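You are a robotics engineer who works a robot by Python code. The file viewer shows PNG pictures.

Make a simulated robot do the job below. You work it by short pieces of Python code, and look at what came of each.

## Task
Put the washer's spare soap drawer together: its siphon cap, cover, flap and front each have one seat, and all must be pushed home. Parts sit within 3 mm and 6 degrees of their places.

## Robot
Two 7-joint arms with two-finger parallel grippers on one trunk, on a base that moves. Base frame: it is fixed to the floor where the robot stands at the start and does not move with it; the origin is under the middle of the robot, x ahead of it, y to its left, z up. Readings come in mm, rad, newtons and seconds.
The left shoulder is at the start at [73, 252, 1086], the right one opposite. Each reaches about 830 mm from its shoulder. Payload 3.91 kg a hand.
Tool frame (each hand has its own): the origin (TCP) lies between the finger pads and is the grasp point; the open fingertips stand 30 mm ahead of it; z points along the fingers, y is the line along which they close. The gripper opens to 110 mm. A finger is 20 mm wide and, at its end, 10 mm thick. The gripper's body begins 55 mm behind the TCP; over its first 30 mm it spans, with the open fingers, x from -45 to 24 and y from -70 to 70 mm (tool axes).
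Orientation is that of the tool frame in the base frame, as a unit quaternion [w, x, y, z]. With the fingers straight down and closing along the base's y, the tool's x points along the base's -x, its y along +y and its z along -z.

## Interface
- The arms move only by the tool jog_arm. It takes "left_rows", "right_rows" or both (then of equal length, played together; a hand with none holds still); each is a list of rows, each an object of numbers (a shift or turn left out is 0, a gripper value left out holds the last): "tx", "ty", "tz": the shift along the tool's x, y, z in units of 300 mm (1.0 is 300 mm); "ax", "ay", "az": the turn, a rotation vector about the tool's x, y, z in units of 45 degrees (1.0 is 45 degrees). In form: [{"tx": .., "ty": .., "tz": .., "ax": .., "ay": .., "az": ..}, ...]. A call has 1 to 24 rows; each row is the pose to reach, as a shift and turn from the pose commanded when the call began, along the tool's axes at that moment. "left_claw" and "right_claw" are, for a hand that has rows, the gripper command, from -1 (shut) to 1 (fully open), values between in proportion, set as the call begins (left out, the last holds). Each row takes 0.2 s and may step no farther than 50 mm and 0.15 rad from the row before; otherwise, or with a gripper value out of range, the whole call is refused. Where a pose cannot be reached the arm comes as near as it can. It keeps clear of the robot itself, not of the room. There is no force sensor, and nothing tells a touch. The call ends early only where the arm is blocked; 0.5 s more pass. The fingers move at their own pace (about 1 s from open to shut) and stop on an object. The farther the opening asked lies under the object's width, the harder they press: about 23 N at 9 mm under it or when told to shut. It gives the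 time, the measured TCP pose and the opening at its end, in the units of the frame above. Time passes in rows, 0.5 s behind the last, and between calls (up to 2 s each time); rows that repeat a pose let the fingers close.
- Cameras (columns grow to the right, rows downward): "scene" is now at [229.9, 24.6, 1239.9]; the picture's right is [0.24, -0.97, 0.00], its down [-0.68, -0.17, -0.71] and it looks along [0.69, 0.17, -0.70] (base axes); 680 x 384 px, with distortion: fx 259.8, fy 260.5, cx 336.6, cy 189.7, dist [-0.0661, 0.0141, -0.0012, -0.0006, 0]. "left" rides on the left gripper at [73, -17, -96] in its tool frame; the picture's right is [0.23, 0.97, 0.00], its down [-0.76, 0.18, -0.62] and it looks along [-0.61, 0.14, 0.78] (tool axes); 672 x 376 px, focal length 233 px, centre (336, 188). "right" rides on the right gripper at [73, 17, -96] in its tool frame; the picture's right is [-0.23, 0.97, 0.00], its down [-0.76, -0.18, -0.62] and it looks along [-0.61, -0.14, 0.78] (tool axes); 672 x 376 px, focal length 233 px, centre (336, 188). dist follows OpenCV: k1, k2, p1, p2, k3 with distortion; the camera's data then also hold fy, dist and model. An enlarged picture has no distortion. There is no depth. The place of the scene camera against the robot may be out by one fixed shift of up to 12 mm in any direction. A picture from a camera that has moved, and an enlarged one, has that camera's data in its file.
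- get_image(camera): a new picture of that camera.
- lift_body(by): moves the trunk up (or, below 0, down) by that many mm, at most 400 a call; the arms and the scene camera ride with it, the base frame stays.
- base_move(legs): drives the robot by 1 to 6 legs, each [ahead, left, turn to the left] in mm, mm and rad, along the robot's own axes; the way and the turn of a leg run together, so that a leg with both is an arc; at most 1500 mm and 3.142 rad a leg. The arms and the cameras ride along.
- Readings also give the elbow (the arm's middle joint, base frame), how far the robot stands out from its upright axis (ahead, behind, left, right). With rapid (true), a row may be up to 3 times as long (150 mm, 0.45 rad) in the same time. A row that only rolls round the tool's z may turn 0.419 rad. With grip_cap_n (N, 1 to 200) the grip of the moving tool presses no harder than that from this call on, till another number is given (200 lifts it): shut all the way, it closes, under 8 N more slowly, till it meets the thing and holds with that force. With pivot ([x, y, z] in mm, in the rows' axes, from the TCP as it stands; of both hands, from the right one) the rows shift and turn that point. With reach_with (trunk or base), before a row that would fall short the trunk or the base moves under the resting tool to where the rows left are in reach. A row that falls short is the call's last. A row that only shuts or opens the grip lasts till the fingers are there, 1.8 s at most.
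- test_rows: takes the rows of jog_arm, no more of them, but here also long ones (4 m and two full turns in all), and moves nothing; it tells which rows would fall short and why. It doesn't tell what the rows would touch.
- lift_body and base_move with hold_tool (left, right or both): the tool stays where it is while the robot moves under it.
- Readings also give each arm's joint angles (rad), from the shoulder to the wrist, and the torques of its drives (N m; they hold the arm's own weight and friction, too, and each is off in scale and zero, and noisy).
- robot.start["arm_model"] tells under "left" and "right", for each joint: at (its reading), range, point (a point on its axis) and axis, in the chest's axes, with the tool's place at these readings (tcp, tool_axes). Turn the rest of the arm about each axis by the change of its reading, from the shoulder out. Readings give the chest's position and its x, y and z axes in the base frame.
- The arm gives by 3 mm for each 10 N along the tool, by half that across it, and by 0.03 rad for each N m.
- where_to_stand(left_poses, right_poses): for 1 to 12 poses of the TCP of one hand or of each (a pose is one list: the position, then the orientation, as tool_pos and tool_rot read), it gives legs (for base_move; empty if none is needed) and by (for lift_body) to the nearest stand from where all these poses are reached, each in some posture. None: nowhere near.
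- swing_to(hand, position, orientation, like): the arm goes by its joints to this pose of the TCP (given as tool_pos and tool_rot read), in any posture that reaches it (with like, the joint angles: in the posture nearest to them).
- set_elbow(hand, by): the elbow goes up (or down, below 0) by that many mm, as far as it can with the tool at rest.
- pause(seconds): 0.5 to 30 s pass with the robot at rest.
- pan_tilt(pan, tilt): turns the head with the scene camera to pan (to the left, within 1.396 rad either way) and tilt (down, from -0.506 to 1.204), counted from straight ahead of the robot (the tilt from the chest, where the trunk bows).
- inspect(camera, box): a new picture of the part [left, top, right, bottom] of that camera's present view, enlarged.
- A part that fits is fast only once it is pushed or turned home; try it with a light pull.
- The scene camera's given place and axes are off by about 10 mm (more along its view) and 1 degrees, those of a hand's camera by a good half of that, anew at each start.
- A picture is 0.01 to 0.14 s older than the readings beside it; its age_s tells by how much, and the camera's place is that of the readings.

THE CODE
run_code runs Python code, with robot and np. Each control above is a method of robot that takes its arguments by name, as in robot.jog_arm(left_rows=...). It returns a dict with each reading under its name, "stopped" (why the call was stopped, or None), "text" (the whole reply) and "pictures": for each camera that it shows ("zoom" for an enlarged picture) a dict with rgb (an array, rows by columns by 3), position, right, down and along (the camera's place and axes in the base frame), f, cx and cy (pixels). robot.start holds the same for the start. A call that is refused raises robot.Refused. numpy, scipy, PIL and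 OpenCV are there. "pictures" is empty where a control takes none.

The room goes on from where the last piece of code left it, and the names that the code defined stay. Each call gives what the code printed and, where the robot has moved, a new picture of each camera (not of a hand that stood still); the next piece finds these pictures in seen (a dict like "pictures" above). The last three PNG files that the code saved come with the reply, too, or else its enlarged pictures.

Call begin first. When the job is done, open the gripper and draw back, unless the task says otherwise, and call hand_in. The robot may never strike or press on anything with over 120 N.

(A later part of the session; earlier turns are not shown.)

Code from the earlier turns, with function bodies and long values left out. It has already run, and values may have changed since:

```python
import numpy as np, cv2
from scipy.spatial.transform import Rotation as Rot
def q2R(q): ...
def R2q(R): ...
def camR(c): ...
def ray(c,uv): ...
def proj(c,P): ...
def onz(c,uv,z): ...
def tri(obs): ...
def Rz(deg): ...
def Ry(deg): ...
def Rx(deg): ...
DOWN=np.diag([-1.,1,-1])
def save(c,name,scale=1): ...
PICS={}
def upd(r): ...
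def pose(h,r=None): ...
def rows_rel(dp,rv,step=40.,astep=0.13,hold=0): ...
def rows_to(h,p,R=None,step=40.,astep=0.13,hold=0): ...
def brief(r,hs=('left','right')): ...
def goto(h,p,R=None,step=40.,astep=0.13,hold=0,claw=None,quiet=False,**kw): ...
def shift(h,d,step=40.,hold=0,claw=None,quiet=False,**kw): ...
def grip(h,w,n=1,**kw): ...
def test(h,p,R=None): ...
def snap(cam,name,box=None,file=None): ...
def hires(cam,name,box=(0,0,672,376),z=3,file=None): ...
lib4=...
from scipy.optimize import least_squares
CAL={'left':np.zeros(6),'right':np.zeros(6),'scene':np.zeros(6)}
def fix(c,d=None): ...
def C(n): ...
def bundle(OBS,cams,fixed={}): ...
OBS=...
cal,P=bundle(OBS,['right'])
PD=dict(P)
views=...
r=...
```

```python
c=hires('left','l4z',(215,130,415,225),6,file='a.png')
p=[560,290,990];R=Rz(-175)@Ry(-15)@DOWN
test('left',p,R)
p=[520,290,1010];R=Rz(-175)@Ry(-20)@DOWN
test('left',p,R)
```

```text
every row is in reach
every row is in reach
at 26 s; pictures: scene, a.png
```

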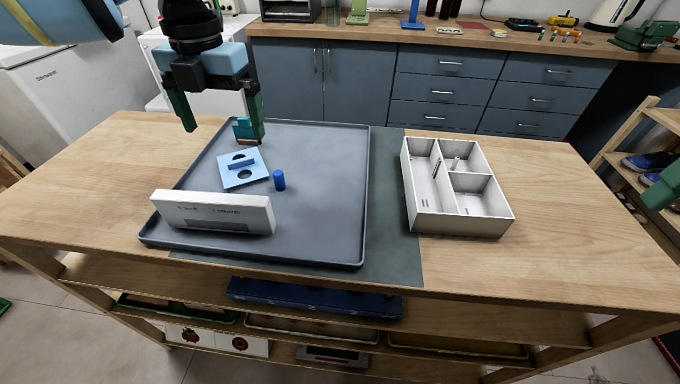

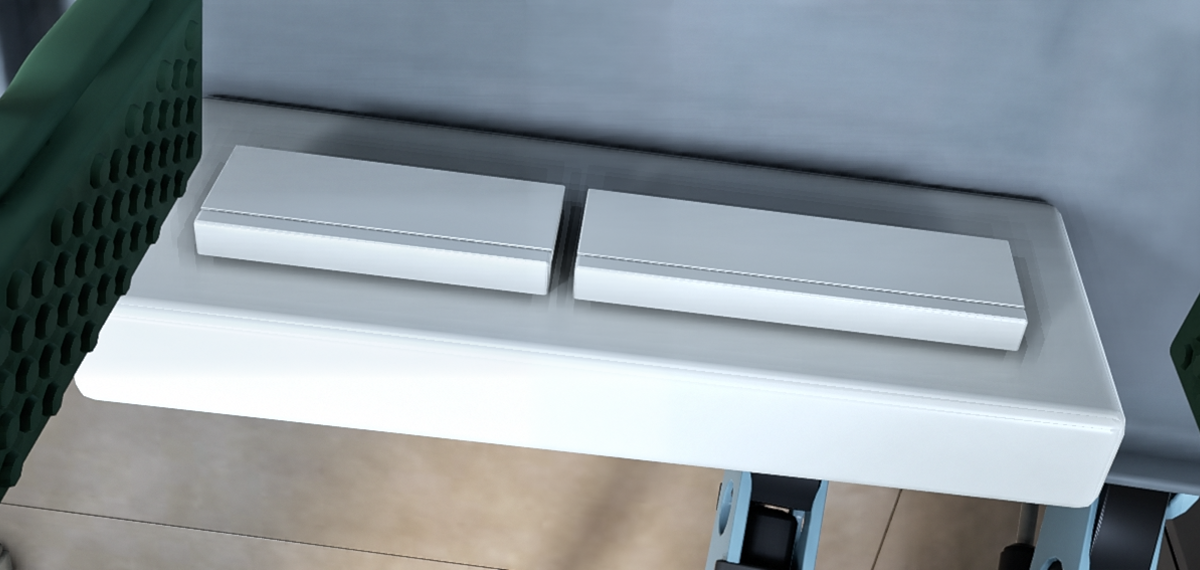

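```python
views=[([440,400,1020],Rz(-92)@DOWN,(200,0,480,250),3),([470,290,1040],Rz(0)@DOWN,(130,0,560,250),2)]
for i,(p,R,b,z) in enumerate(views):
    t=test('left',p,R)
    if 'every row' not in t['text']: continue
    r=goto('left',p,R,hold=2)
    c=hires('left',f'l{i+5}h',b,z,file=f'v{i}.png')
print(r['text'])
```

```text
every row is in reach
left p [ 438.4  400.9 1019.7] rot(vs DOWN, deg) [ -0.13  -0.13 -91.94] w 110.2 stopped None
every row is in reach
left p [ 470.7  290.8 1039.2] rot(vs DOWN, deg) [0.34 0.34 0.  ] w 110.2 stopped None
time_s: 32.4
left_tool_pos: [470.7, 290.8, 1039.2]
left_tool_rot: [-0.003, 0.0, 1.0, 0.003]
left_grip_width: 110.2
left_joint angles: [-0.274, 2.22, 1.065, 1.881, 2.016, -1.566, 0.845]
left_joint torques: [9.95, 8.25, 8.05, -2.85, 0.13, 0.05, -0.09]
left_elbow: [248.2, 503.5, 1220.8]
right_tool_pos: [481.3, -299.9, 1078.4]
right_tool_rot: [0.001, 0.0, 1.0, 0.0]
right_grip_width: 109.8
right_joint angles: [2.642, 0.948, -1.689, 1.775, -1.204, 1.808, -2.288]
right_joint torques: [14.43, -3.26, 7.37, -2.22, 0.23, -0.03, 0.11]
right_elbow: [263.3, -502.4, 1186.5]
left joints allow a turn about the tool's z of: [3.84, -2.443]
trunk travel left (down, up): [-344.0, 171.0]
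robot x, y, heading: [1.0, 3.1, -0.002]
stands out: [533.0, 308.0, 579.0, 576.0]
chest position: [58.1, 0.3, 1089.6]
chest axes: [[0.855, 0.0, -0.5186], [0.0, 1.0, -0.0001], [0.5186, 0.0001, 0.855]]
head pan, tilt: [0.246, 0.777]
at 32 s; pictures: scene, left, v0.png, v1.png
```

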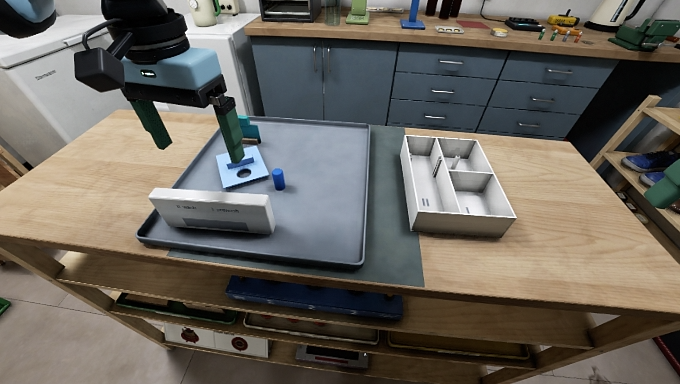

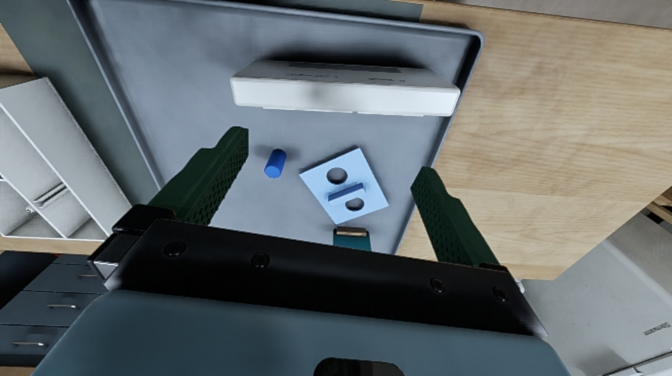

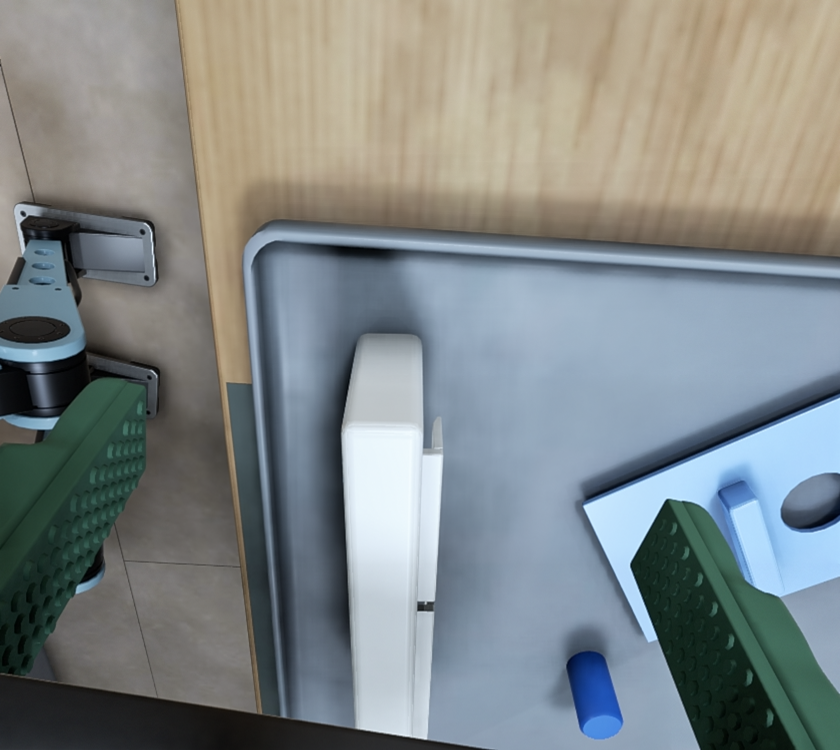

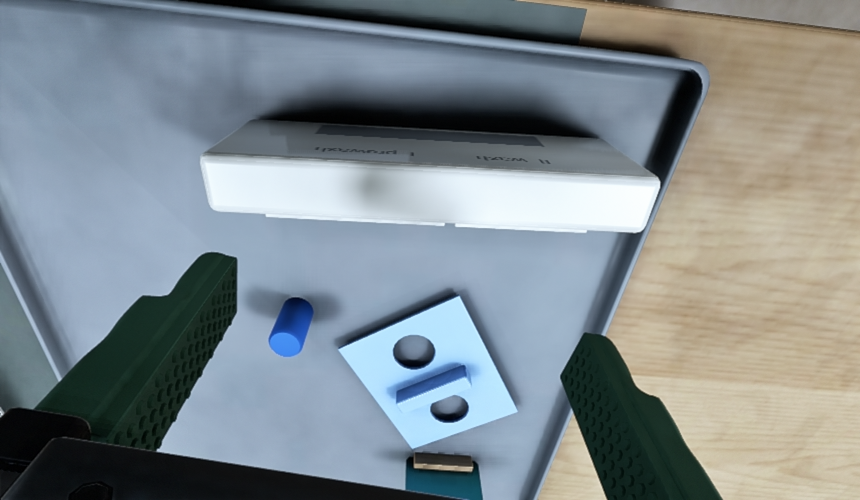

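```python
views=[([590,-80,1050],DOWN,(130,0,560,250),2),([620,-50,1040],Rz(-90)@DOWN,(130,0,600,250),2),([640,-120,1040],Rz(70)@DOWN,(130,0,560,250),2)]
for i,(p,R,b,z) in enumerate(views):
    t=test('left',p,R)
    if 'every row' not in t['text']: continue
    r=goto('left',p,R,hold=2)
    c=hires('left',f'l{i+7}h',b,z,file=f'v{i}.png')
print(r['text'])
```

```text
left hand would fall short: row 1 (row 1: joint 2 at its end (1 is at the shoulder); short by 247.0 mm and 0.0 rad; no clear posture reaches the last pose from here; it does with the base 100.0 mm ahead and 0.0 to the left; it does with the tool turned by [0.0, -0.262, 0.0] rad about the base axes; with reach_with the robot looks for a place from which the rows are in reach)
left hand would fall short: row 1 (row 1: joint 2 at its end (1 is at the shoulder); short by 232.0 mm and 0.977 rad; no clear posture reaches the last pose from here; it does with the base 100.0 mm ahead and 0.0 to the left; it does with the tool turned by [-0.192, -0.192, 0.0] rad about the base axes; with reach_with the robot looks for a place from which the rows are in reach)
left hand would fall short: row 1 (row 1: joint 2 at its end (1 is at the shoulder); short by 304.0 mm and 0.838 rad; no clear posture reaches the last pose from here; it does with the base 200.0 mm ahead and 0.0 to the left; with reach_with the robot looks for a place from which the rows are in reach)
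time_s: 32.4
left_tool_pos: [470.7, 290.8, 1039.2]
left_tool_rot: [-0.003, 0.0, 1.0, 0.003]
left_grip_width: 110.2
left_joint angles: [-0.274, 2.22, 1.065, 1.881, 2.016, -1.566, 0.845]
left_joint torques: [9.95, 8.25, 8.05, -2.85, 0.13, 0.05, -0.09]
left_elbow: [248.2, 503.5, 1220.8]
right_tool_pos: [481.3, -299.9, 1078.4]
right_tool_rot: [0.001, 0.0, 1.0, 0.0]
right_grip_width: 109.8
right_joint angles: [2.642, 0.948, -1.689, 1.775, -1.204, 1.808, -2.288]
right_joint torques: [14.43, -3.26, 7.37, -2.22, 0.23, -0.03, 0.11]
right_elbow: [263.3, -502.4, 1186.5]
left joints allow a turn about the tool's z of: [3.84, -2.443]
trunk travel left (down, up): [-344.0, 171.0]
robot x, y, heading: [1.0, 3.1, -0.002]
stands out: [533.0, 308.0, 579.0, 576.0]
chest position: [58.1, 0.3, 1089.6]
chest axes: [[0.855, 0.0, -0.5186], [0.0, 1.0, -0.0001], [0.5186, 0.0001, 0.855]]
head pan, tilt: [0.246, 0.777]
at 32 s; pictures: scene
```

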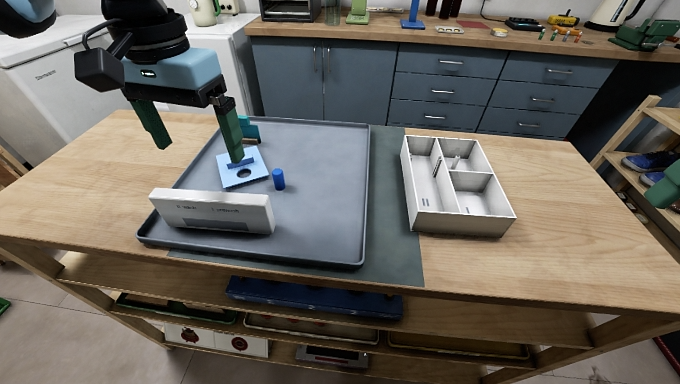

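```python
def P7(p,R): return [float(x) for x in p]+R2q(R)
poses=[P7([565,230,900],DOWN),P7([715,370,920],Rz(-80)@DOWN),P7([715,370,1020],Rz(-80)@DOWN),P7([445,290,920],Rz(-80)@DOWN),P7([445,290,1020],Rz(-80)@DOWN),P7([600,337,890],Rz(-50)@DOWN),
P7([724,-110,1020],Rz(-80)@DOWN),P7([724,-110,900],Rz(-80)@DOWN),P7([530,-105,1020],Rz(-80)@DOWN),P7([530,-105,920],Rz(-80)@DOWN)]
print(robot.where_to_stand(left_poses=poses)['text'])
print(robot.where_to_stand(right_poses=poses)['text'])
c=C('l5h')
print(onz(c,(178,5),858),onz(c,(257,705),858))
c=C('r8h');print(onz(c,(0,107),858),onz(c,(205,0),858))
```

```text
legs: [[75.0, -75.0, 0.0], [0.0, 0.0, -0.524]]
by: 0.0
legs: [[75.0, 150.0, 0.0], [0.0, 0.0, 1.047]]
by: 100.0
[358.62 461.76 858.  ] [400.66 155.56 858.  ]
[ 459.57 -271.41  858.  ] [ 440.01 -132.11  858.  ]
at 32 s; pictures: scene
```

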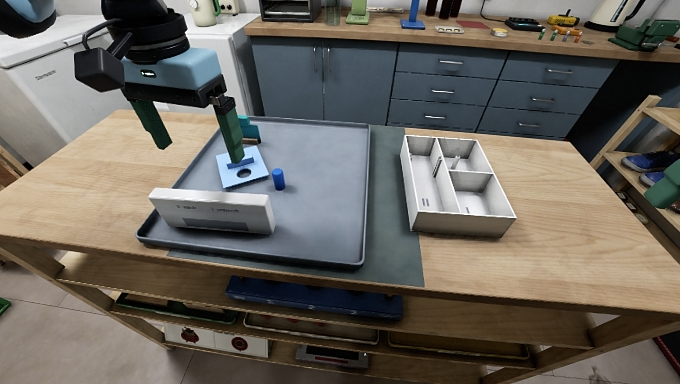

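```python
c=C('l5h')
print(onz(c,(157,225),0),onz(c,(155,285),0),onz(c,(158,370),0),onz(c,(158,415),0))
r=upd(robot.pan_tilt(pan=0.0,tilt=1.2))
snap('scene','sdown',file='a.png')
print(r['text'][-400:])
```

```text
[107.05 152.92   0.  ] [101.94  64.26   0.  ] [103.31 -76.47   0.  ] [ 101.4  -161.02    0.  ]
 1.775, -1.204, 1.808, -2.288]
right_joint torques: [14.34, -3.01, 7.4, -2.3, 0.24, -0.05, 0.08]
right_elbow: [263.3, -502.4, 1186.5]
trunk travel left (down, up): [-344.0, 171.0]
robot x, y, heading: [1.0, 3.1, -0.002]
stands out: [533.0, 308.0, 579.0, 576.0]
chest position: [58.1, 0.2, 1089.6]
chest axes: [[0.855, 0.0, -0.5186], [0.0, 1.0, 0.0], [0.5186, 0.0, 0.855]]
head pan, tilt: [0.0, 1.201]
at 34 s; pictures: scene, a.png
```

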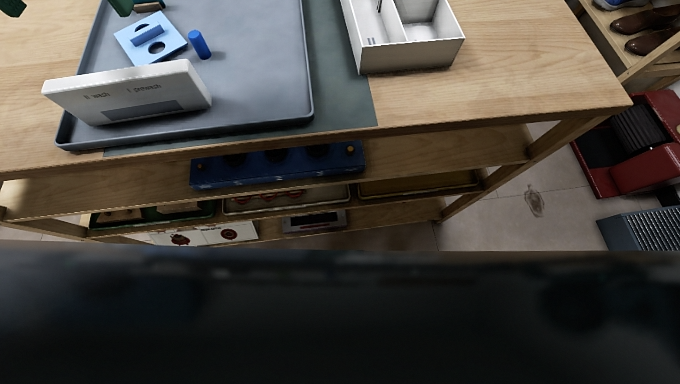

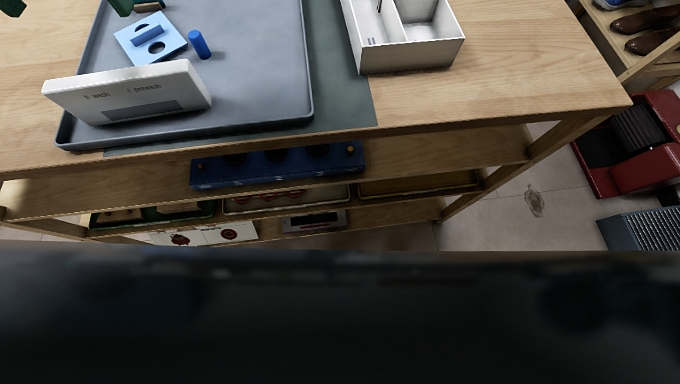

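```python
OBSL={
'l1z':dict(A=(271,112),B=(414,32),C=(488,205),D=(366,258),h1=(362,117),h2=(408,201),cap=(197,82)),
'l2h':dict(A=(310,100),C=(574,226),D=(421,294),h1=(425.5,104),h2=(475.5,219.5),cap=(215,34)),
'l3h':dict(B=(329,139),A=(428,290),D=(615,201),h1=(425.5,198),h2=(533,139),cap=(382,356)),
'l4h':dict(A=(573,127),B=(407,198),h1=(465.5,109.5),cap=(625,205)),
'l5h':dict(B=(583,502),A=(649,642),cap=(603,727)),
'l6h':dict(A=(338,348),B=(459,295),C=(518,411),D=(413,448),h1=(414,351.5),h2=(449,408.5),cap=(286,343)),
}
cal,P=bundle(OBSL,['left']); CAL['left']=cal['left']; PL=dict(P)
A,B,Cc,D=[P[k] for k in 'ABCD']
print([np.linalg.norm(a-b) for a,b in [(A,B),(B,Cc),(Cc,D),(D,A)]])
ctr=(A+B+Cc+D)/4; u=(Cc-B+D-A); u/=np.linalg.norm(u); v=np.cross([0,0,1],u)
print(ctr,np.degrees(np.arctan2(u[1],u[0])))
for k in ['h1','h2']: print(k,(P[k]-ctr)@u,(P[k]-ctr)@v)
e1=PD['BR']-PD['FR']+PD['BL']-PD['FL']; e1[2]=0; e1/=np.linalg.norm(e1); e2=np.cross([0,0,1],e1)
for k in PD: print(k,(PD[k]-PD['FR'])@e1,(PD[k]-PD['FR'])@e2)
for n,uv in [('r4h',(524,209)),('r4h',(604,461)),('r6h',(372,170)),('r6h',(538,237)),('r4h',(203,349)),('r6h',(311,348)),('r9h',(573,186)),('r9h',(430,477))]:
    q=onz(C(n),uv,912)-PD['FR']; print(n,uv,q@e1,q@e2)
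```

```text
left [ 1.76 -3.43 -6.56 -0.3  -0.47 -0.4 ] sd [1.13 5.19 6.44 0.23 0.21 0.18]
rms mm 0.941799260613277
  big ('l1z', 'A') [-0.75  0.93]
  big ('l1z', 'B') [-1.22  0.12]
  big ('l1z', 'C') [-1.05  0.3 ]
  big ('l1z', 'D') [-1.03  0.25]
  big ('l1z', 'h2') [-1.03  0.12]
  big ('l5h', 'B') [-0.41  2.68]
  big ('l5h', 'cap') [-0.92  0.4 ]
  big ('l6h', 'A') [ 1.52 -0.08]
  big ('l6h', 'B') [ 1.01 -0.18]
  big ('l6h', 'h1') [ 1.29 -0.52]
  big ('l6h', 'h2') [ 1.73 -0.72]
A [584.62 264.36 876.07] sd [0.4  0.36 8.34]
B [525.47 333.22 876.04] sd [0.3  0.37 8.35]
C [610.61 405.54 876.98] sd [0.82 0.88 8.48]
D [668.84 336.96 877.92] sd [0.75 0.4  8.43]
cap [566.11 233.34 906.62] sd [0.35 0.41 8.31]
h1 [574.65 315.86 876.12] sd [0.23 0.27 8.38]
h2 [619.99 354.61 876.5 ] sd [0.51 0.4  8.45]
[np.float64(90.77879303022965), np.float64(111.7101498915945), np.float64(89.9659580275984), np.float64(111.205448447783)]
[597.38 335.02 876.75] 40.55436681318663
h1 -29.736434138499146 0.2264266731537509
h2 29.907379295463116 0.18289992879316336
BL 219.27836418113617 157.8687356888453
BR 218.16112463808997 0.1701087670598934
FL 0.21687175067564612 158.0388444559052
FR 0.0 0.0
I 54.219953696760975 45.36677361416669
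IIa 69.26117967638844 126.80464753870353
IIb 69.29965183956526 119.08386989960101
tube 178.2120215001043 45.2056021302806
r4h (524, 209) 108.14134175566417 87.93305441420328
r4h (604, 461) 107.73315956473466 2.010112335940249
r6h (372, 170) 106.62920112862271 86.84148353507182
r6h (538, 237) 107.28739968274678 2.0731843265747285
r4h (203, 349) 4.120673103940168 89.81636698808288
r6h (311, 348) 2.0986244825967364 88.47088652761626
r9h (573, 186) 3.2366507599528123 89.52322073483543
r9h (430, 477) 214.33129827794335 89.16799233041533
at 34 s; pictures: none, as the robot has not moved
```

```python
goto('left',[470,290,1070],DOWN)
r=upd(robot.pan_tilt(pan=0.3,tilt=0.85))
r=upd(robot.base_move(legs=[[90,-90,0],[0,0,-0.47]]))
print(r['text'])
```

```text
left p [ 470.2  288.3 1070.3] rot(vs DOWN, deg) [-0.11 -0.23  0.23] w 110.2 stopped None
time_s: 38.4
left_tool_pos: [639.2, -44.8, 1068.9]
left_tool_rot: [0.001, 0.232, 0.973, -0.002]
left_grip_width: 110.2
left_joint angles: [-0.227, 2.238, 1.084, 1.84, 2.063, -1.613, 0.833]
left_joint torques: [9.93, 7.26, 7.69, -2.59, 0.03, 0.12, -0.05]
left_elbow: [530.2, 242.6, 1231.7]
right_tool_pos: [381.3, -575.2, 1078.0]
right_tool_rot: [0.0, 0.235, 0.972, 0.001]
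right_grip_width: 109.8
right_joint angles: [2.642, 0.948, -1.689, 1.775, -1.204, 1.808, -2.288]
right_joint torques: [14.59, -3.49, 7.33, -2.67, 0.23, 0.08, 0.13]
right_elbow: [92.5, -657.4, 1185.8]
trunk travel left (down, up): [-342.0, 172.0]
robot x, y, heading: [88.2, -89.4, -0.476]
stands out: [533.0, 308.0, 575.0, 576.0]
chest position: [139.5, -113.8, 1088.3]
chest axes: [[0.7612, -0.3894, -0.5187], [0.4553, 0.8903, -0.0002], [0.4619, -0.236, 0.855]]
head pan, tilt: [0.3, 0.85]
at 38 s; pictures: scene, right, left
```

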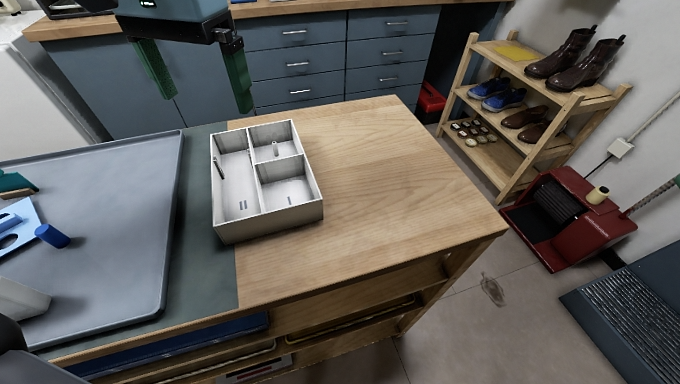

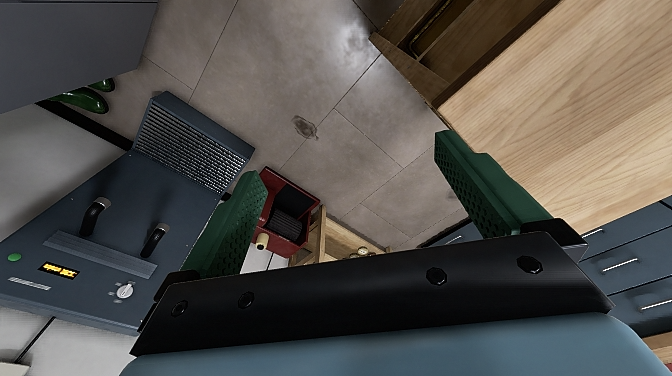

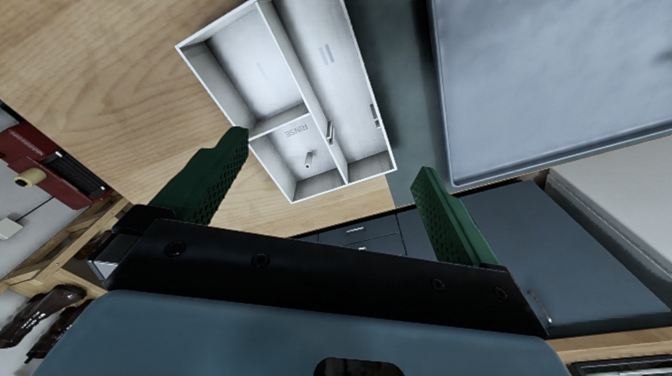

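```python
r=upd(robot.pan_tilt(pan=0.55,tilt=0.85))
def take(h,views,n0):
    for i,(p,R,b,z) in enumerate(views):
        t=test(h,p,R)
        if 'every row' not in t['text']: continue
        r=goto(h,p,R,hold=2)
        c=hires(h,f'{h[0]}{i+n0}h',b,z,file=f'v{i}.png')
take('left',[([600,-90,1040],DOWN,(130,0,560,250),2),([620,-50,1040],Rz(-90)@DOWN,(130,0,600,250),2),([640,-120,1040],Rz(70)@DOWN,(130,0,560,250),2)],7)
```

```text
every row is in reach
left p [ 599.5  -89.4 1040.1] rot(vs DOWN, deg) [ 0.11 -0.11  0.23] w 110.2 stopped None
every row is in reach
left p [ 620.8  -50.7 1040.2] rot(vs DOWN, deg) [ -0.38   0.13 -90.32] w 110.2 stopped None
every row is in reach
left p [ 641.6 -120.5 1038.2] rot(vs DOWN, deg) [ 0.   -0.24 70.3 ] w 110.2 stopped None
at 49 s; pictures: scene, left, v0.png, v1.png, v2.png
```

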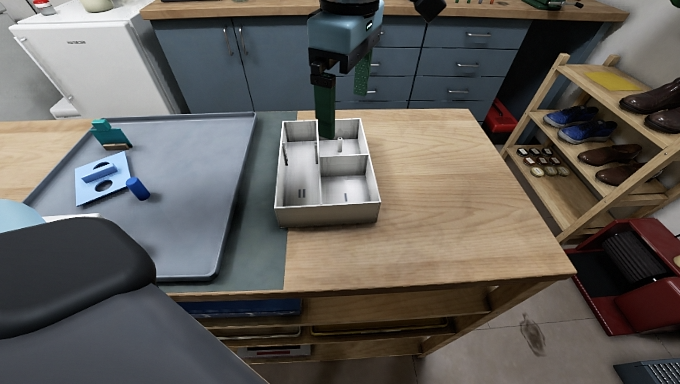

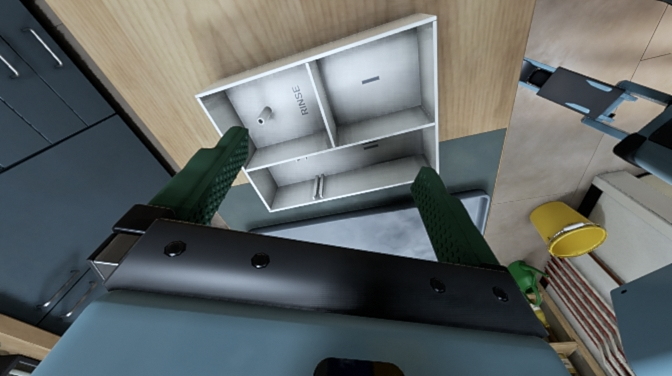

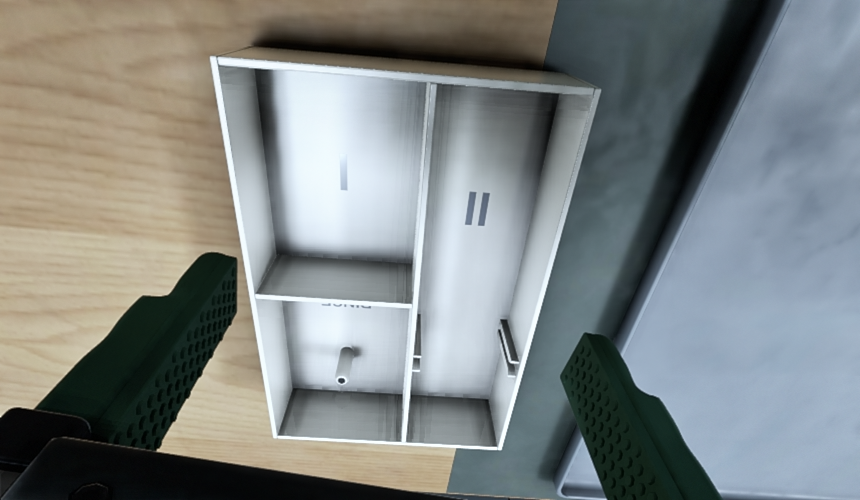

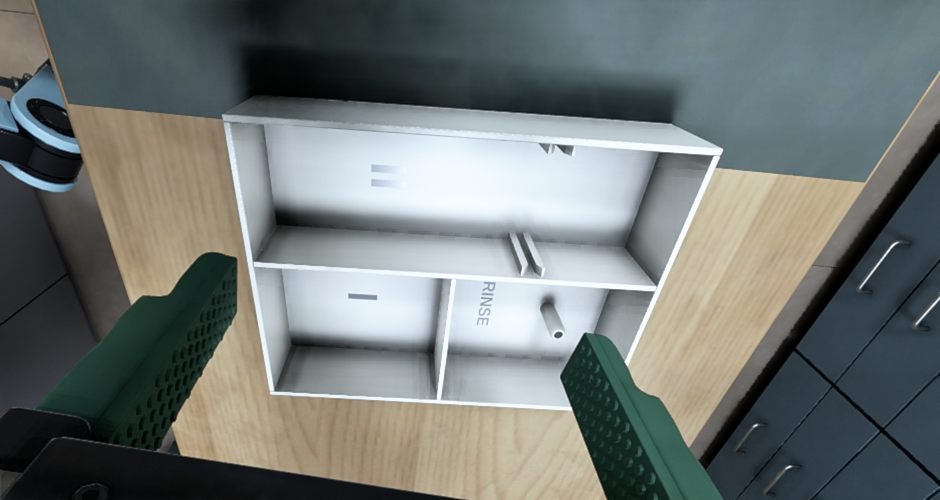

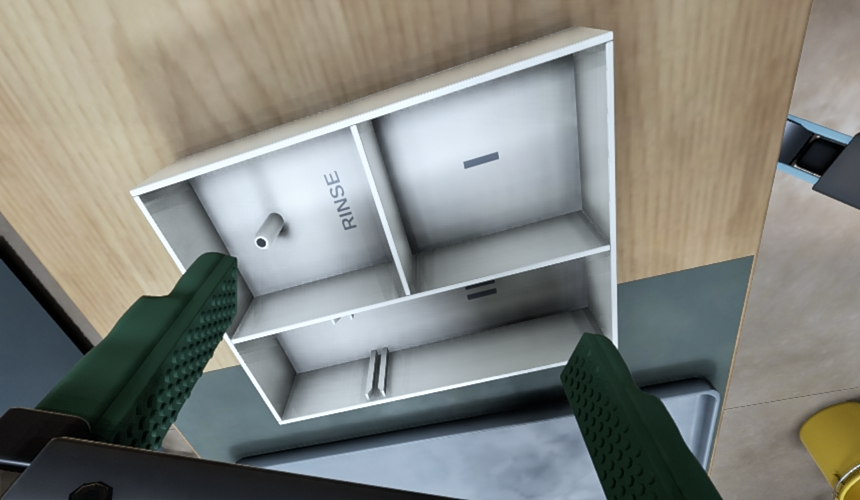

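```python
take('left',[([600,-100,1040],Ry(30)@DOWN,(130,0,560,250),2),([640,-70,1040],Rz(-90)@Ry(30)@DOWN,(130,0,600,250),2),([640,-50,1030],Rx(-25)@Rz(0)@DOWN,(130,0,560,250),2)],10)
```

```text
every row is in reach
left p [ 599.4  -99.1 1041.9] rot(vs DOWN, deg) [ 0.   29.91 -0.23] w 110.2 stopped None
every row is in reach
left p [ 638.6  -70.8 1040.1] rot(vs DOWN, deg) [ 23.39  23.52 -87.76] w 110.2 stopped None
every row is in reach
left p [ 640.7  -50.5 1029. ] rot(vs DOWN, deg) [-24.96   0.     0.  ] w 110.2 stopped None
at 58 s; pictures: scene, left, v0.png, v1.png, v2.png
```

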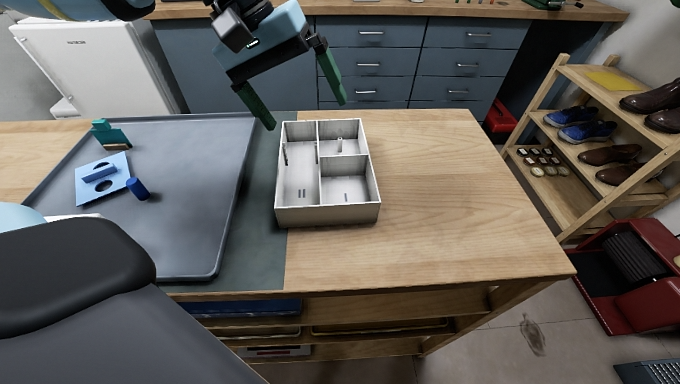

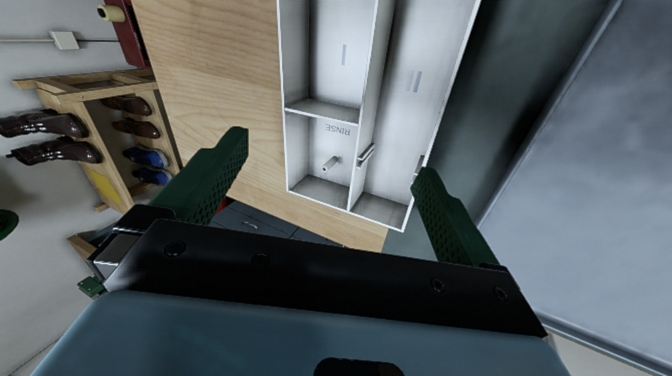

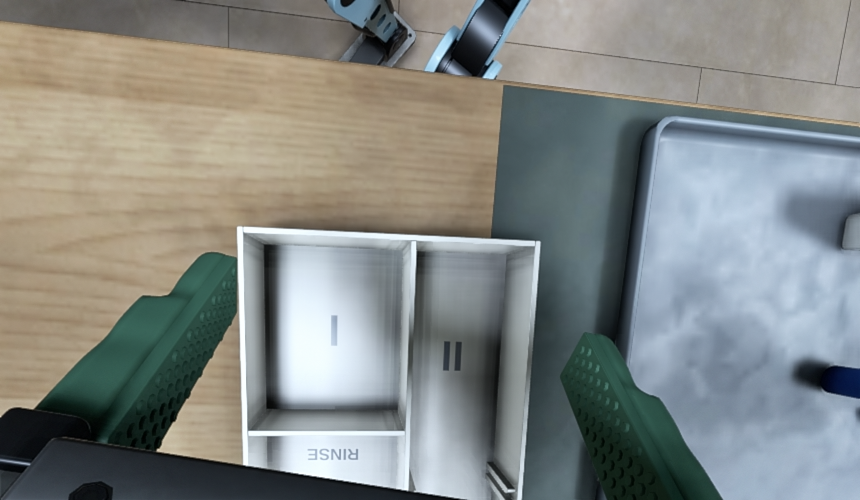

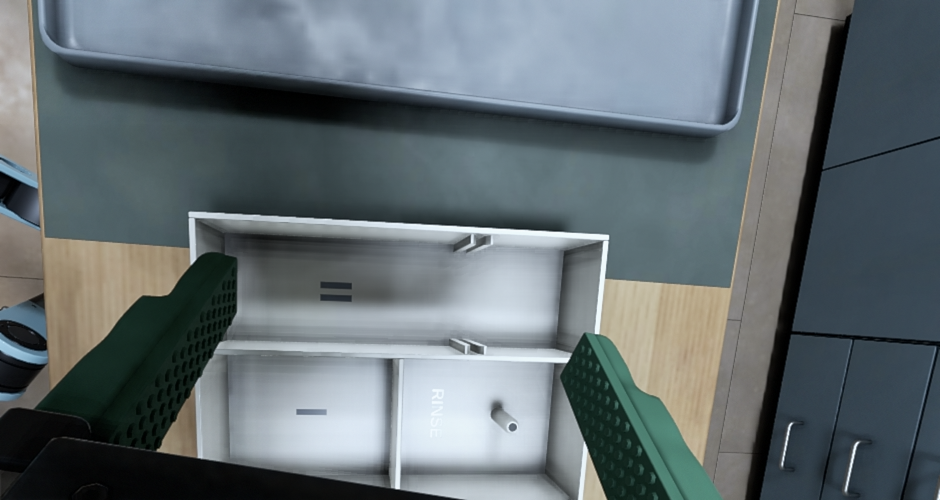

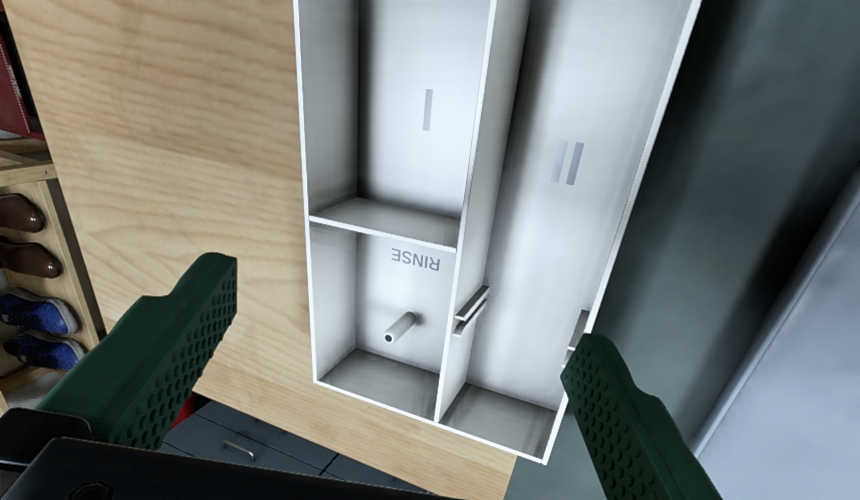

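```python
lib5=r'''
def bundle2(OBS,cams,sp=0.5,sr=0.15,pix=0.3,show=True):
    views=list(OBS)
    names=sorted({k for v in OBS.values() for k in v if sum(k in w for w in OBS.values())>1})
    P0=[tri([(C(n),v[k]) for n,v in OBS.items() if k in v])[0] for k in names]
    nc,nv=6*len(cams),6*len(views)
    x0=np.concatenate([CAL[c] for c in cams]+[np.zeros(nv)]+P0)
    def un(x):
        cal=dict(CAL); cal.update({c:x[6*i:6*i+6] for i,c in enumerate(cams)})
        return cal,dict(zip(views,x[nc:nc+nv].reshape(-1,6))),dict(zip(names,x[nc+nv:].reshape(-1,3)))
    def res(x,det=False):
        cal,V,P=un(x); out=[]; D={}
        for n,v in OBS.items():
            c=fix(fix(PICS[n],cal[PICS[n]['cam']]),V[n])
            ks=[k for k in v if k in P]
            X=np.array([P[k] for k in ks]); dist=np.linalg.norm(X-c['position'],axis=1)
            e=(proj(c,X)-np.array([v[k] for k in ks]))/c['f']*dist[:,None]
            out+=list(e.ravel()/pix)
            for k,ee in zip(ks,e): D[(n,k)]=ee
            out+=list(V[n]/np.array([sp]*3+[sr]*3))
        for c in cams: out+=list(cal[c]/np.array([5,5,7,.6,.6,.6])/(2 if c=='scene' else 1))
        return D if det else np.array(out)
    s=least_squares(res,x0,loss='soft_l1',f_scale=2)
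    cal,V,P=un(s.x); D=res(s.x,True)
    cov=np.linalg.inv(s.jac.T@s.jac); sd=np.sqrt(np.diag(cov))
    if show:
        for i,c in enumerate(cams): print(c,cal[c],'sd',sd[6*i:6*i+6])
        print('rms mm',np.sqrt(np.mean([e@e for e in D.values()])))
        for k,e in D.items():
            if np.linalg.norm(e)>0.8: print('  big',k,e)
        for n in views: print('  view',n,V[n])
        for i,k in enumerate(names): print(k,P[k],'sd',sd[nc+nv+3*i:][:3])
    return cal,V,P
'''
open('lib5.py','w').write(lib5); exec(lib5)
OBSD={
'l7h':dict(FR=(210,56),FL=(601,88),BR=(274,438),BL=(502,450),tube=(342,380),IIb=(471,208.5),IIa=(484,209.5),X=(414,307),XR=(254,296)),
'l8h':dict(FL=(222,114),BL=(723,149),FR=(271,394),tube=(558,334),I=(363,297),X=(453,277),XR=(439,401)),
'l9h':dict(FR=(613,32),BR=(130,192),BL=(280,424),tube=(261,242),I=(481,160),IIa=(482,294),X=(409,296),XR=(353,123)),
'l10h':dict(FR=(237,227),FL=(541,241),I=(334.5,330.5),IIb=(446.5,355.5),IIa=(458,356),X=(408,433),XR=(246,433)),
'l11h':dict(FL=(189,212),BL=(609,235),tube=(512,427),I=(311.5,412),IIa=(336,285.5),IIb=(336,298),X=(396,357)),
'l12h':dict(BR=(314,381),BL=(546,464),tube=(389,338),I=(428,110),IIa=(575.5,164),IIb=(560,162),X=(459,250),XR=(307,217)),
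}
allobs=dict(OBSD)
for n,v in OBSL.items(): allobs[n]={'p'+k:uv for k,uv in v.items()}
del allobs['l5h']
for n,v in OBS.items(): allobs[n]={'o'+k:uv for k,uv in v.items()}
cal,V,P=bundle2(allobs,['left','right'])
```

```text
left [ 1.12 -4.49 -5.08 -0.22 -0.38 -0.35] sd [0.72 0.79 1.25 0.12 0.18 0.21]
right [-4.8  -6.   -1.31  0.17 -0.1   0.4 ] sd [0.97 1.94 2.86 0.15 0.24 0.32]
rms mm 0.3500404380975876
  big ('l11h', 'X') [2.23 0.05]
  big ('l1z', 'pcap') [ 0.68 -0.42]
  view l7h [ 0.03  0.04 -0.51  0.11 -0.01 -0.05]
  view l8h [-0.11  0.17 -0.43 -0.04 -0.05  0.19]
  view l9h [-0.25 -0.2   0.58  0.04  0.03 -0.11]
  view l10h [ 0.02 -0.12  1.24 -0.02  0.03  0.06]
  view l11h [ 0.21  0.14 -0.06 -0.05 -0.03 -0.  ]
  view l12h [-0.37  0.03 -0.33 -0.04 -0.1  -0.06]
  view l1z [-0.2  -0.14  0.15 -0.06 -0.09 -0.01]
  view l2h [ 0.13  0.09 -0.37 -0.03 -0.01  0.11]
  view l3h [ 0.09 -0.04  0.17 -0.01  0.   -0.05]
  view l4h [ 0.14 -0.01 -0.07  0.01  0.07 -0.04]
  view l6h [ 0.29  0.    0.02  0.09  0.14 -0.04]
  view r1z [-0.14  0.11  0.33  0.01 -0.08 -0.08]
  view r4h [ 0.05 -0.06  0.18 -0.04 -0.04  0.02]
  view r5h [ 0.01  0.17 -0.28 -0.02 -0.   -0.02]
  view r6h [ 0.12 -0.22  0.41  0.08  0.06 -0.02]
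  view r7h [-0.16  0.05 -0.58 -0.03 -0.08  0.14]
  view r8h [ 0.02 -0.17  0.06  0.07  0.08  0.06]
  view r9h [ 0.06  0.06 -0.16 -0.05  0.06 -0.06]
BL [743.04   8.61 916.13] sd [1.05 0.87 1.57]
BR [ 768.77 -146.3   916.61] sd [1.22 0.85 1.62]
FL [529.64 -27.39 914.59] sd [0.76 0.69 1.53]
FR [ 556.   -182.72  915.8 ] sd [0.75 0.83 1.51]
I [ 601.86 -129.05  865.53] sd [0.51 0.55 1.75]
IIa [602.86 -46.82 865.48] sd [0.48 0.51 1.81]
IIb [604.31 -54.32 864.63] sd [0.49 0.49 1.86]
X [646.08 -77.62 915.73] sd [0.46 0.41 1.48]
XR [ 660.77 -163.07  916.34] sd [0.63 0.69 1.5 ]
oBL [745.86   8.72 912.22] sd [1.73 1.5  3.39]
oBR [ 770.87 -147.43  913.9 ] sd [1.44 1.2  3.16]
oFL [529.18 -28.03 913.2 ] sd [0.95 0.99 3.09]
oFR [ 555.5  -184.42  913.39] sd [0.6  0.57 3.07]
oI [ 601.58 -130.49  861.88] sd [0.45 0.44 3.14]
oIIa [602.83 -47.41 861.79] sd [0.77 0.76 3.15]
oIIb [604.18 -55.07 861.61] sd [0.73 0.71 3.15]
otube [ 724.31 -109.69  895.23] sd [1.03 0.91 3.13]
pA [584.48 263.95 873.23] sd [0.52 0.57 1.77]
pB [525.25 333.09 873.63] sd [0.52 0.52 1.69]
pC [611.24 406.61 872.9 ] sd [0.92 0.91 2.11]
pD [668.98 337.09 874.95] sd [1.06 0.64 2.03]
pcap [565.94 232.97 904.01] sd [0.54 0.69 1.58]
ph1 [574.67 315.77 873.15] sd [0.47 0.45 1.76]
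ph2 [620.   354.63 873.82] sd [0.72 0.57 1.91]
tube [ 723.45 -108.62  896.99] sd [0.85 0.61 1.62]
at 58 s; pictures: none, as the robot has not moved
```

```python
CAL['left']=cal['left']; PN=dict(P)
goto('left',[600,100,1040],DOWN)
# nominal mount in the tool frame
def mount(h):
    s=-1 if h=='left' else 1
    c=robot.start['pictures'][h]; p,R=pose(h,robot.start)
    return R.T@(c['position']-p), R.T@camR(c)
for h in ['left','right']: print(mount(h)[0]); print(np.array2string(mount(h)[1],precision=4))
for i,w in enumerate([110,50,10]):
    r=grip('left',w,n=4)
    c=hires('left',f'fl{i}',(190,110,470,230),4,file=f'v{i}.png'); c['w']=r['left_grip_width']
```

```text
left p [ 601.3  101.7 1042.6] rot(vs DOWN, deg) [-0.46 -0.23  0.  ] w 110.2 stopped None
[ 73.7 -18.2 -96. ]
[[ 0.2286 -0.7612 -0.6069]
 [ 0.9735  0.179   0.1422]
 [ 0.0004 -0.6233  0.782 ]]
[ 73.31  17.31 -96.58]
[[-0.2281 -0.7627 -0.6051]
 [ 0.9736 -0.1797 -0.1405]
 [-0.0016 -0.6212  0.7836]]
left p [ 601.3  101.7 1042.5] rot(vs DOWN, deg) [ 0.   -0.11  0.11] w 110.2 stopped None
left p [ 601.3  101.7 1042.5] rot(vs DOWN, deg) [ 0.   -0.11  0.11] w 50.5 stopped None
left p [ 601.3  101.7 1042.5] rot(vs DOWN, deg) [ 0.   -0.11  0.11] w 10.7 stopped None
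at 63 s; pictures: scene, left, v0.png, v1.png, v2.png
```

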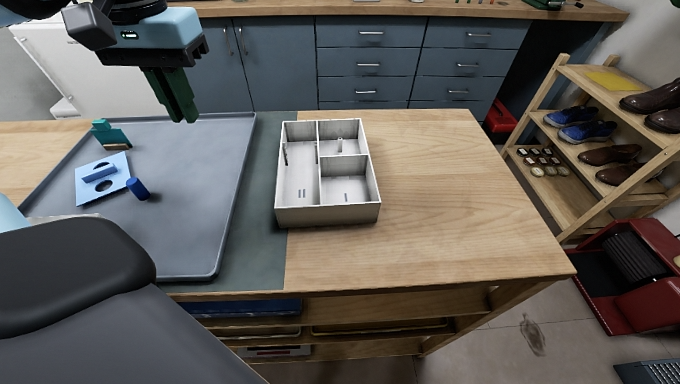

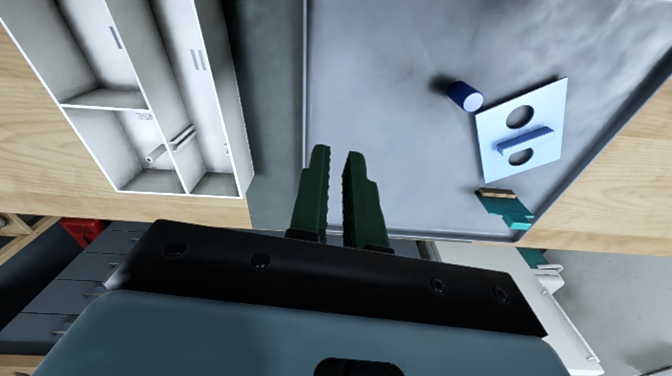

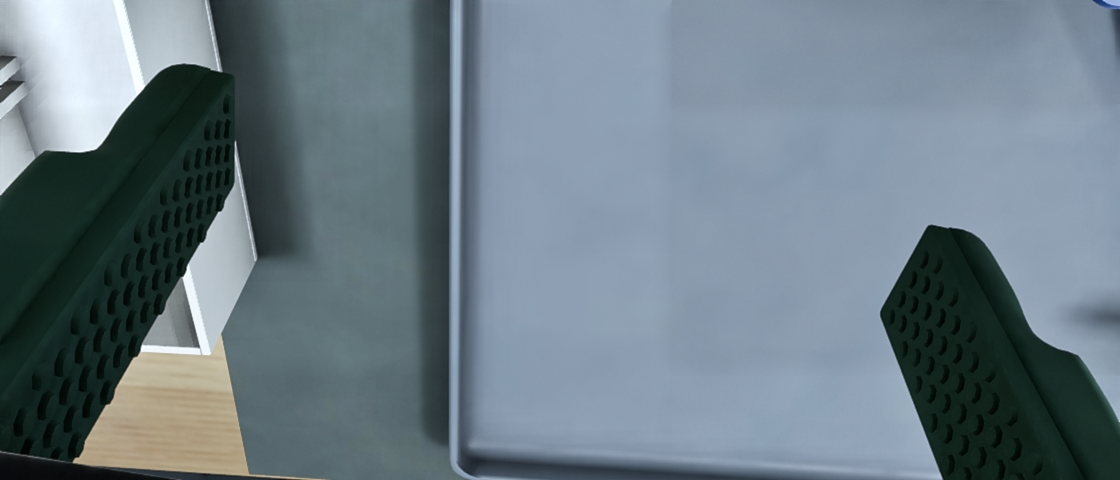

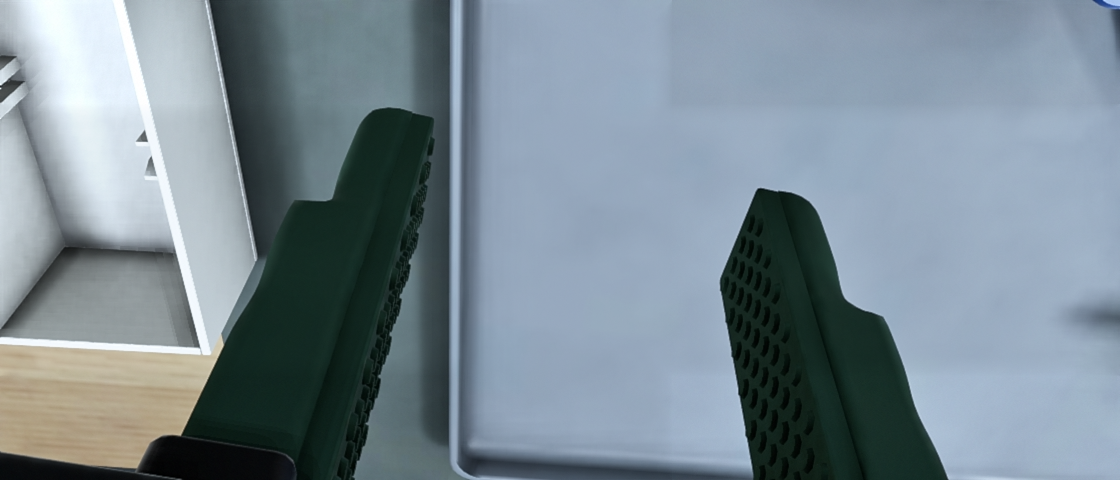

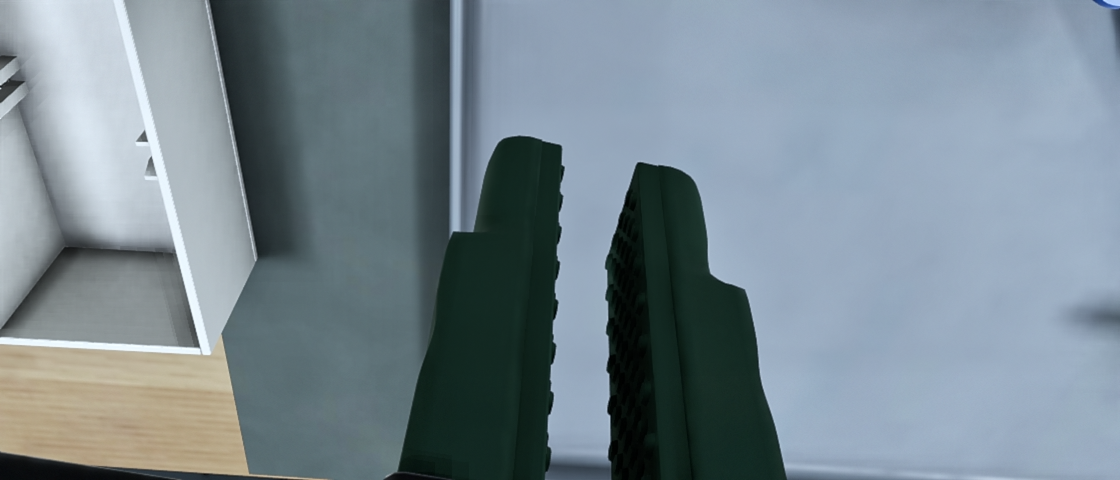

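```python
for n in ['l7h','l8h','l9h','l10h','l11h','l12h','fl0','fl1','fl2','r4h','r5h','r6h','r7h','r8h']:
    c=PICS[n]; p,R=c['tool']; print(n,R.T@(c['position']-p), np.degrees(Rot.from_matrix(mount(c['cam'])[1].T@R.T@camR(c)).as_rotvec()))
def toolcam(n):
    c=C(n); p,R=c['tool']; o=dict(c)
    o['position']=R.T@(c['position']-p)
    for k in ['right','down','along']: o[k]=R.T@c[k]
    return o
def ony(c,uv,y):
    o,d=ray(c,uv); return o+d*(y-o[1])/d[1]
obs=[('fl0',-1,(235,75),(235,185)),('fl0',1,(929,225),(880,314)),('fl1',-1,(434,118),None),('fl1',1,(758,188),(720,281)),('fl2',-1,(562,146),None),('fl2',1,(638,162),None)]
for n,s,a,b in obs:
    c=toolcam(n); w=c['w']
    print(n,s,ony(c,a,s*w/2), None if b is None else ony(c,b,s*w/2))
def fres(x):
    out=[]
    for n,s,a,b in obs:
        c=toolcam(n); w=c['w']
        out+=list(proj(c,[x[0],x[3]+s*(w/2+x[4]),x[2]])[0]-a)
        if b: out+=list(proj(c,[x[1],x[3]+s*(w/2+x[4]),x[2]])[0]-b)
    return out
s_=least_squares(fres,[10,-10,30,0,0]); print(s_.x,np.array(fres(s_.x)))
```

```text
l7h [ 71.78 -16.92 -95.78] [ 0.02  0.02 -0.01]
l8h [ 72.13 -18.15 -95.9 ] [-0.12  0.07 -0.14]
l9h [ 72.75 -14.17 -98.71] [-0.01  0.06  0.09]
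l10h [ 74.24 -16.99 -96.52] [-0.05  0.04  0.09]
l11h [ 72.21 -17.36 -95.6 ] [ 0.04 -0.17 -0.  ]
l12h [ 73.9  -16.82 -97.29] [ 0.09 -0.07  0.19]
fl0 [ 74.84 -17.35 -96.25] [-0.13 -0.04  0.23]
fl1 [ 74.84 -17.35 -96.25] [-0.13 -0.05  0.22]
fl2 [ 74.84 -17.35 -96.25] [-0.14 -0.05  0.22]
r4h [ 72.27  15.62 -95.85] [-0.2  -0.01 -0.13]
r5h [ 73.18  16.19 -95.29] [-0.21 -0.05 -0.05]
r6h [ 71.65  16.05 -96.87] [ 0.03 -0.07 -0.08]
r7h [ 72.25  16.67 -95.73] [-0.02 -0.11 -0.22]
r8h [ 74.39  15.83 -96.34] [-0.22  0.05 -0.08]
fl0 -1 [ 12.91 -55.1   29.74] [ -6.03 -55.1   29.49]
fl0 1 [11.92 55.1  30.07] [-7.15 55.1  29.93]
fl1 -1 [ 18.59 -25.25  18.85] None
fl1 1 [12.73 25.25 28.97] [-6.17 25.25 29.1 ]
fl2 -1 [ 7.26 -5.35 39.34] None
fl2 1 [13.9   5.35 27.09] None
[11.38 -8.01 31.81  0.08  0.82] [-0.87  2.34 -0.34  1.92  0.65 -2.13  0.18 -2.08  0.48  1.16  0.06 -1.1  -0.02 -0.16 -0.31 -0.23  0.26 -0.21]
at 63 s; pictures: none, as the robot has not moved
```

```python
MNT={}
for h in ['left','right']:
    ps=[];Rs=[];seenp=set()
    for n,c in PICS.items():
        if c['cam']!=h: continue
        key=tuple(np.round(c['position'],1))
        if key in seenp: continue
        seenp.add(key)
        p,R=c['tool']; ps.append(R.T@(c['position']-p)); Rs.append(R.T@camR(c))
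    ps=np.array(ps); Rm=Rot.from_matrix(Rs).mean().as_matrix()
    print(h,len(ps),ps.mean(0),ps.std(0)); print(np.array2string(Rm,precision=4))
    MNT[h]=[np.array([73.,-17 if h=='left' else 17,-96]),Rm]
# symmetric average of both hands
Fy=np.diag([1,-1,1.]); Fx=np.diag([-1,1,1.])
Rl=Rot.from_matrix([MNT['left'][1],Fy@MNT['right'][1]@Fx]).mean().as_matrix()
MNT['left'][1]=Rl; MNT['right'][1]=Fy@Rl@Fx
print(np.array2string(Rl,precision=4))
def toolcam(n):
    c=dict(PICS[n]); p,R=MNT[c['cam']]
    c['position']=p; c['right'],c['down'],c['along']=R[:,0],R[:,1],R[:,2]
    return fix(c)
def campose(n):
    c=PICS[n] if isinstance(n,str) else n
    p,R=MNT[c['cam']]; Rt=camR(c)@R.T
    return np.array(c['position'])-Rt@p, Rt
s_=least_squares(fres,[10,-10,30,0,0]); print(s_.x,np.array(fres(s_.x)))
```

```text
left 13 [ 73.07 -17.34 -96.49] [1.06 1.27 0.76]
[[ 0.2278 -0.7609 -0.6075]
 [ 0.9737  0.1785  0.1416]
 [ 0.0007 -0.6238  0.7816]]
right 9 [ 73.26  16.33 -96.35] [1.07 0.47 0.74]
[[-0.2272 -0.762  -0.6064]
 [ 0.9739 -0.1776 -0.1416]
 [ 0.0002 -0.6227  0.7825]]
[[ 0.2275 -0.7615 -0.607 ]
 [ 0.9738  0.1781  0.1416]
 [ 0.0003 -0.6233  0.782 ]]
[ 9.8  -9.55 32.26  0.33  0.83] [-0.39  1.17 -0.26  0.65  0.58 -1.03  0.02 -1.16  0.54  0.69 -0.07 -0.53 -0.29  0.24 -0.36 -0.28  0.24  0.01]
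at 63 s; pictures: none, as the robot has not moved
```

```python
lib6=r'''
CMD={}; LOG=[]
def sync(h):
    c=snap(h,'_s'); p1,R1=campose(c); p2,R2=pose(h)
    CMD[h]=((p1+p2)/2, Rot.from_matrix([R1,R2]).mean().as_matrix())
def rep(h,r,tag=''):
    p,R=pose(h,r); pc,Rc=CMD[h]
    s=f"{h} cmd {pc} read-cmd {p-pc} {np.degrees(Rot.from_matrix(R@Rc.T).as_rotvec())}"
    e=None
    if h in r['pictures']:
        c=dict(r['pictures'][h]); c['cam']=h; p2,R2=campose(c)
        s+=f" cam-cmd {p2-pc} {np.degrees(Rot.from_matrix(R2@Rc.T).as_rotvec())}"
    print(s,'w',r[h+'_grip_width'],'' if not r['stopped'] else 'STOPPED '+str(r['stopped']))
def mv(h,p=None,R=None,step=40.,astep=0.13,hold=2,w=None,d=None,quiet=False,**kw):
    p0,R0=CMD[h]
    if d is not None: p=p0+np.array(d,float)
    if p is None: p=p0
    if R is None: R=R0
    p=np.array(p,float)
    for k in range(6):
        p0,R0=CMD[h]
        rows=rows_rel(R0.T@(p-p0),Rot.from_matrix(R0.T@R).as_rotvec(),step,astep,0)
        more=len(rows)>24
        rows=(rows+[rows[-1]]*hold)[:24]
        a={h+'_rows':rows}
        if w is not None: a[h+'_claw']=float(np.clip(w/55.-1,-1,1))
        r=upd(robot.jog_arm(**a,**kw))
        q=rows[-1]
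        CMD[h]=(p0+R0@np.array([q['tx'],q['ty'],q['tz']])*300, R0@Rot.from_rotvec(np.array([q['ax'],q['ay'],q['az']])*np.pi/4).as_matrix())
        if r['stopped']:
            rep(h,r); print(r['text']); sync(h); raise RuntimeError('stopped')
        if not more: break
    if not quiet: rep(h,r)
    return r
def test(h,p,R=None):
    p0,R0=CMD[h] if h in CMD else pose(h)
    if R is None: R=R0
    rows=rows_rel(R0.T@(np.array(p,float)-p0),Rot.from_matrix(R0.T@R).as_rotvec(),1e4,10)
    r=robot.test_rows(**{h+'_rows':rows})
    if 'every row' not in r['text']: print(r['text'])
    return 'every row' in r['text']
def take(h,views,n0):
    for i,(p,R,b,z) in enumerate(views):
        if not test(h,p,R): continue
        r=mv(h,p,R)
        c=hires(h,f'{h[0]}{i+n0}h',b,z,file=f'v{i}.png'); c['cmd']=CMD[h]
        print('  pic-cmd',campose(c)[0]-CMD[h][0])
'''
open('lib6.py','w').write(lib6); exec(lib6)
sync('left'); print(CMD)
mv('left',w=110,hold=4)
take('left',[([566,233,975],DOWN,(260,40,420,170),5),([566,233,975],Rz(-90)@DOWN,(260,40,420,170),5)],13)
```

```text
{'left': (array([ 600.5 ,  101.53, 1042.71]), array([[-1., -0.,  0.],
       [-0.,  1.,  0.],
       [-0.,  0., -1.]]))}
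left cmd [ 600.5   101.53 1042.71] read-cmd [ 0.8   0.17 -0.21] [-0.06  0.06  0.07] w 110.1 
left cmd [566. 233. 975.] read-cmd [-1.4 -1.6  1.8] [0.   0.23 0.11] w 110.1 
  pic-cmd [-1.22 -2.24  1.49]
left cmd [566. 233. 975.] read-cmd [-0.8 -1.  -1.2] [-0.    0.32 -0.08] w 110.1 
  pic-cmd [-2.15 -1.61 -1.65]
at 70 s; pictures: scene, left, v0.png, v1.png
```

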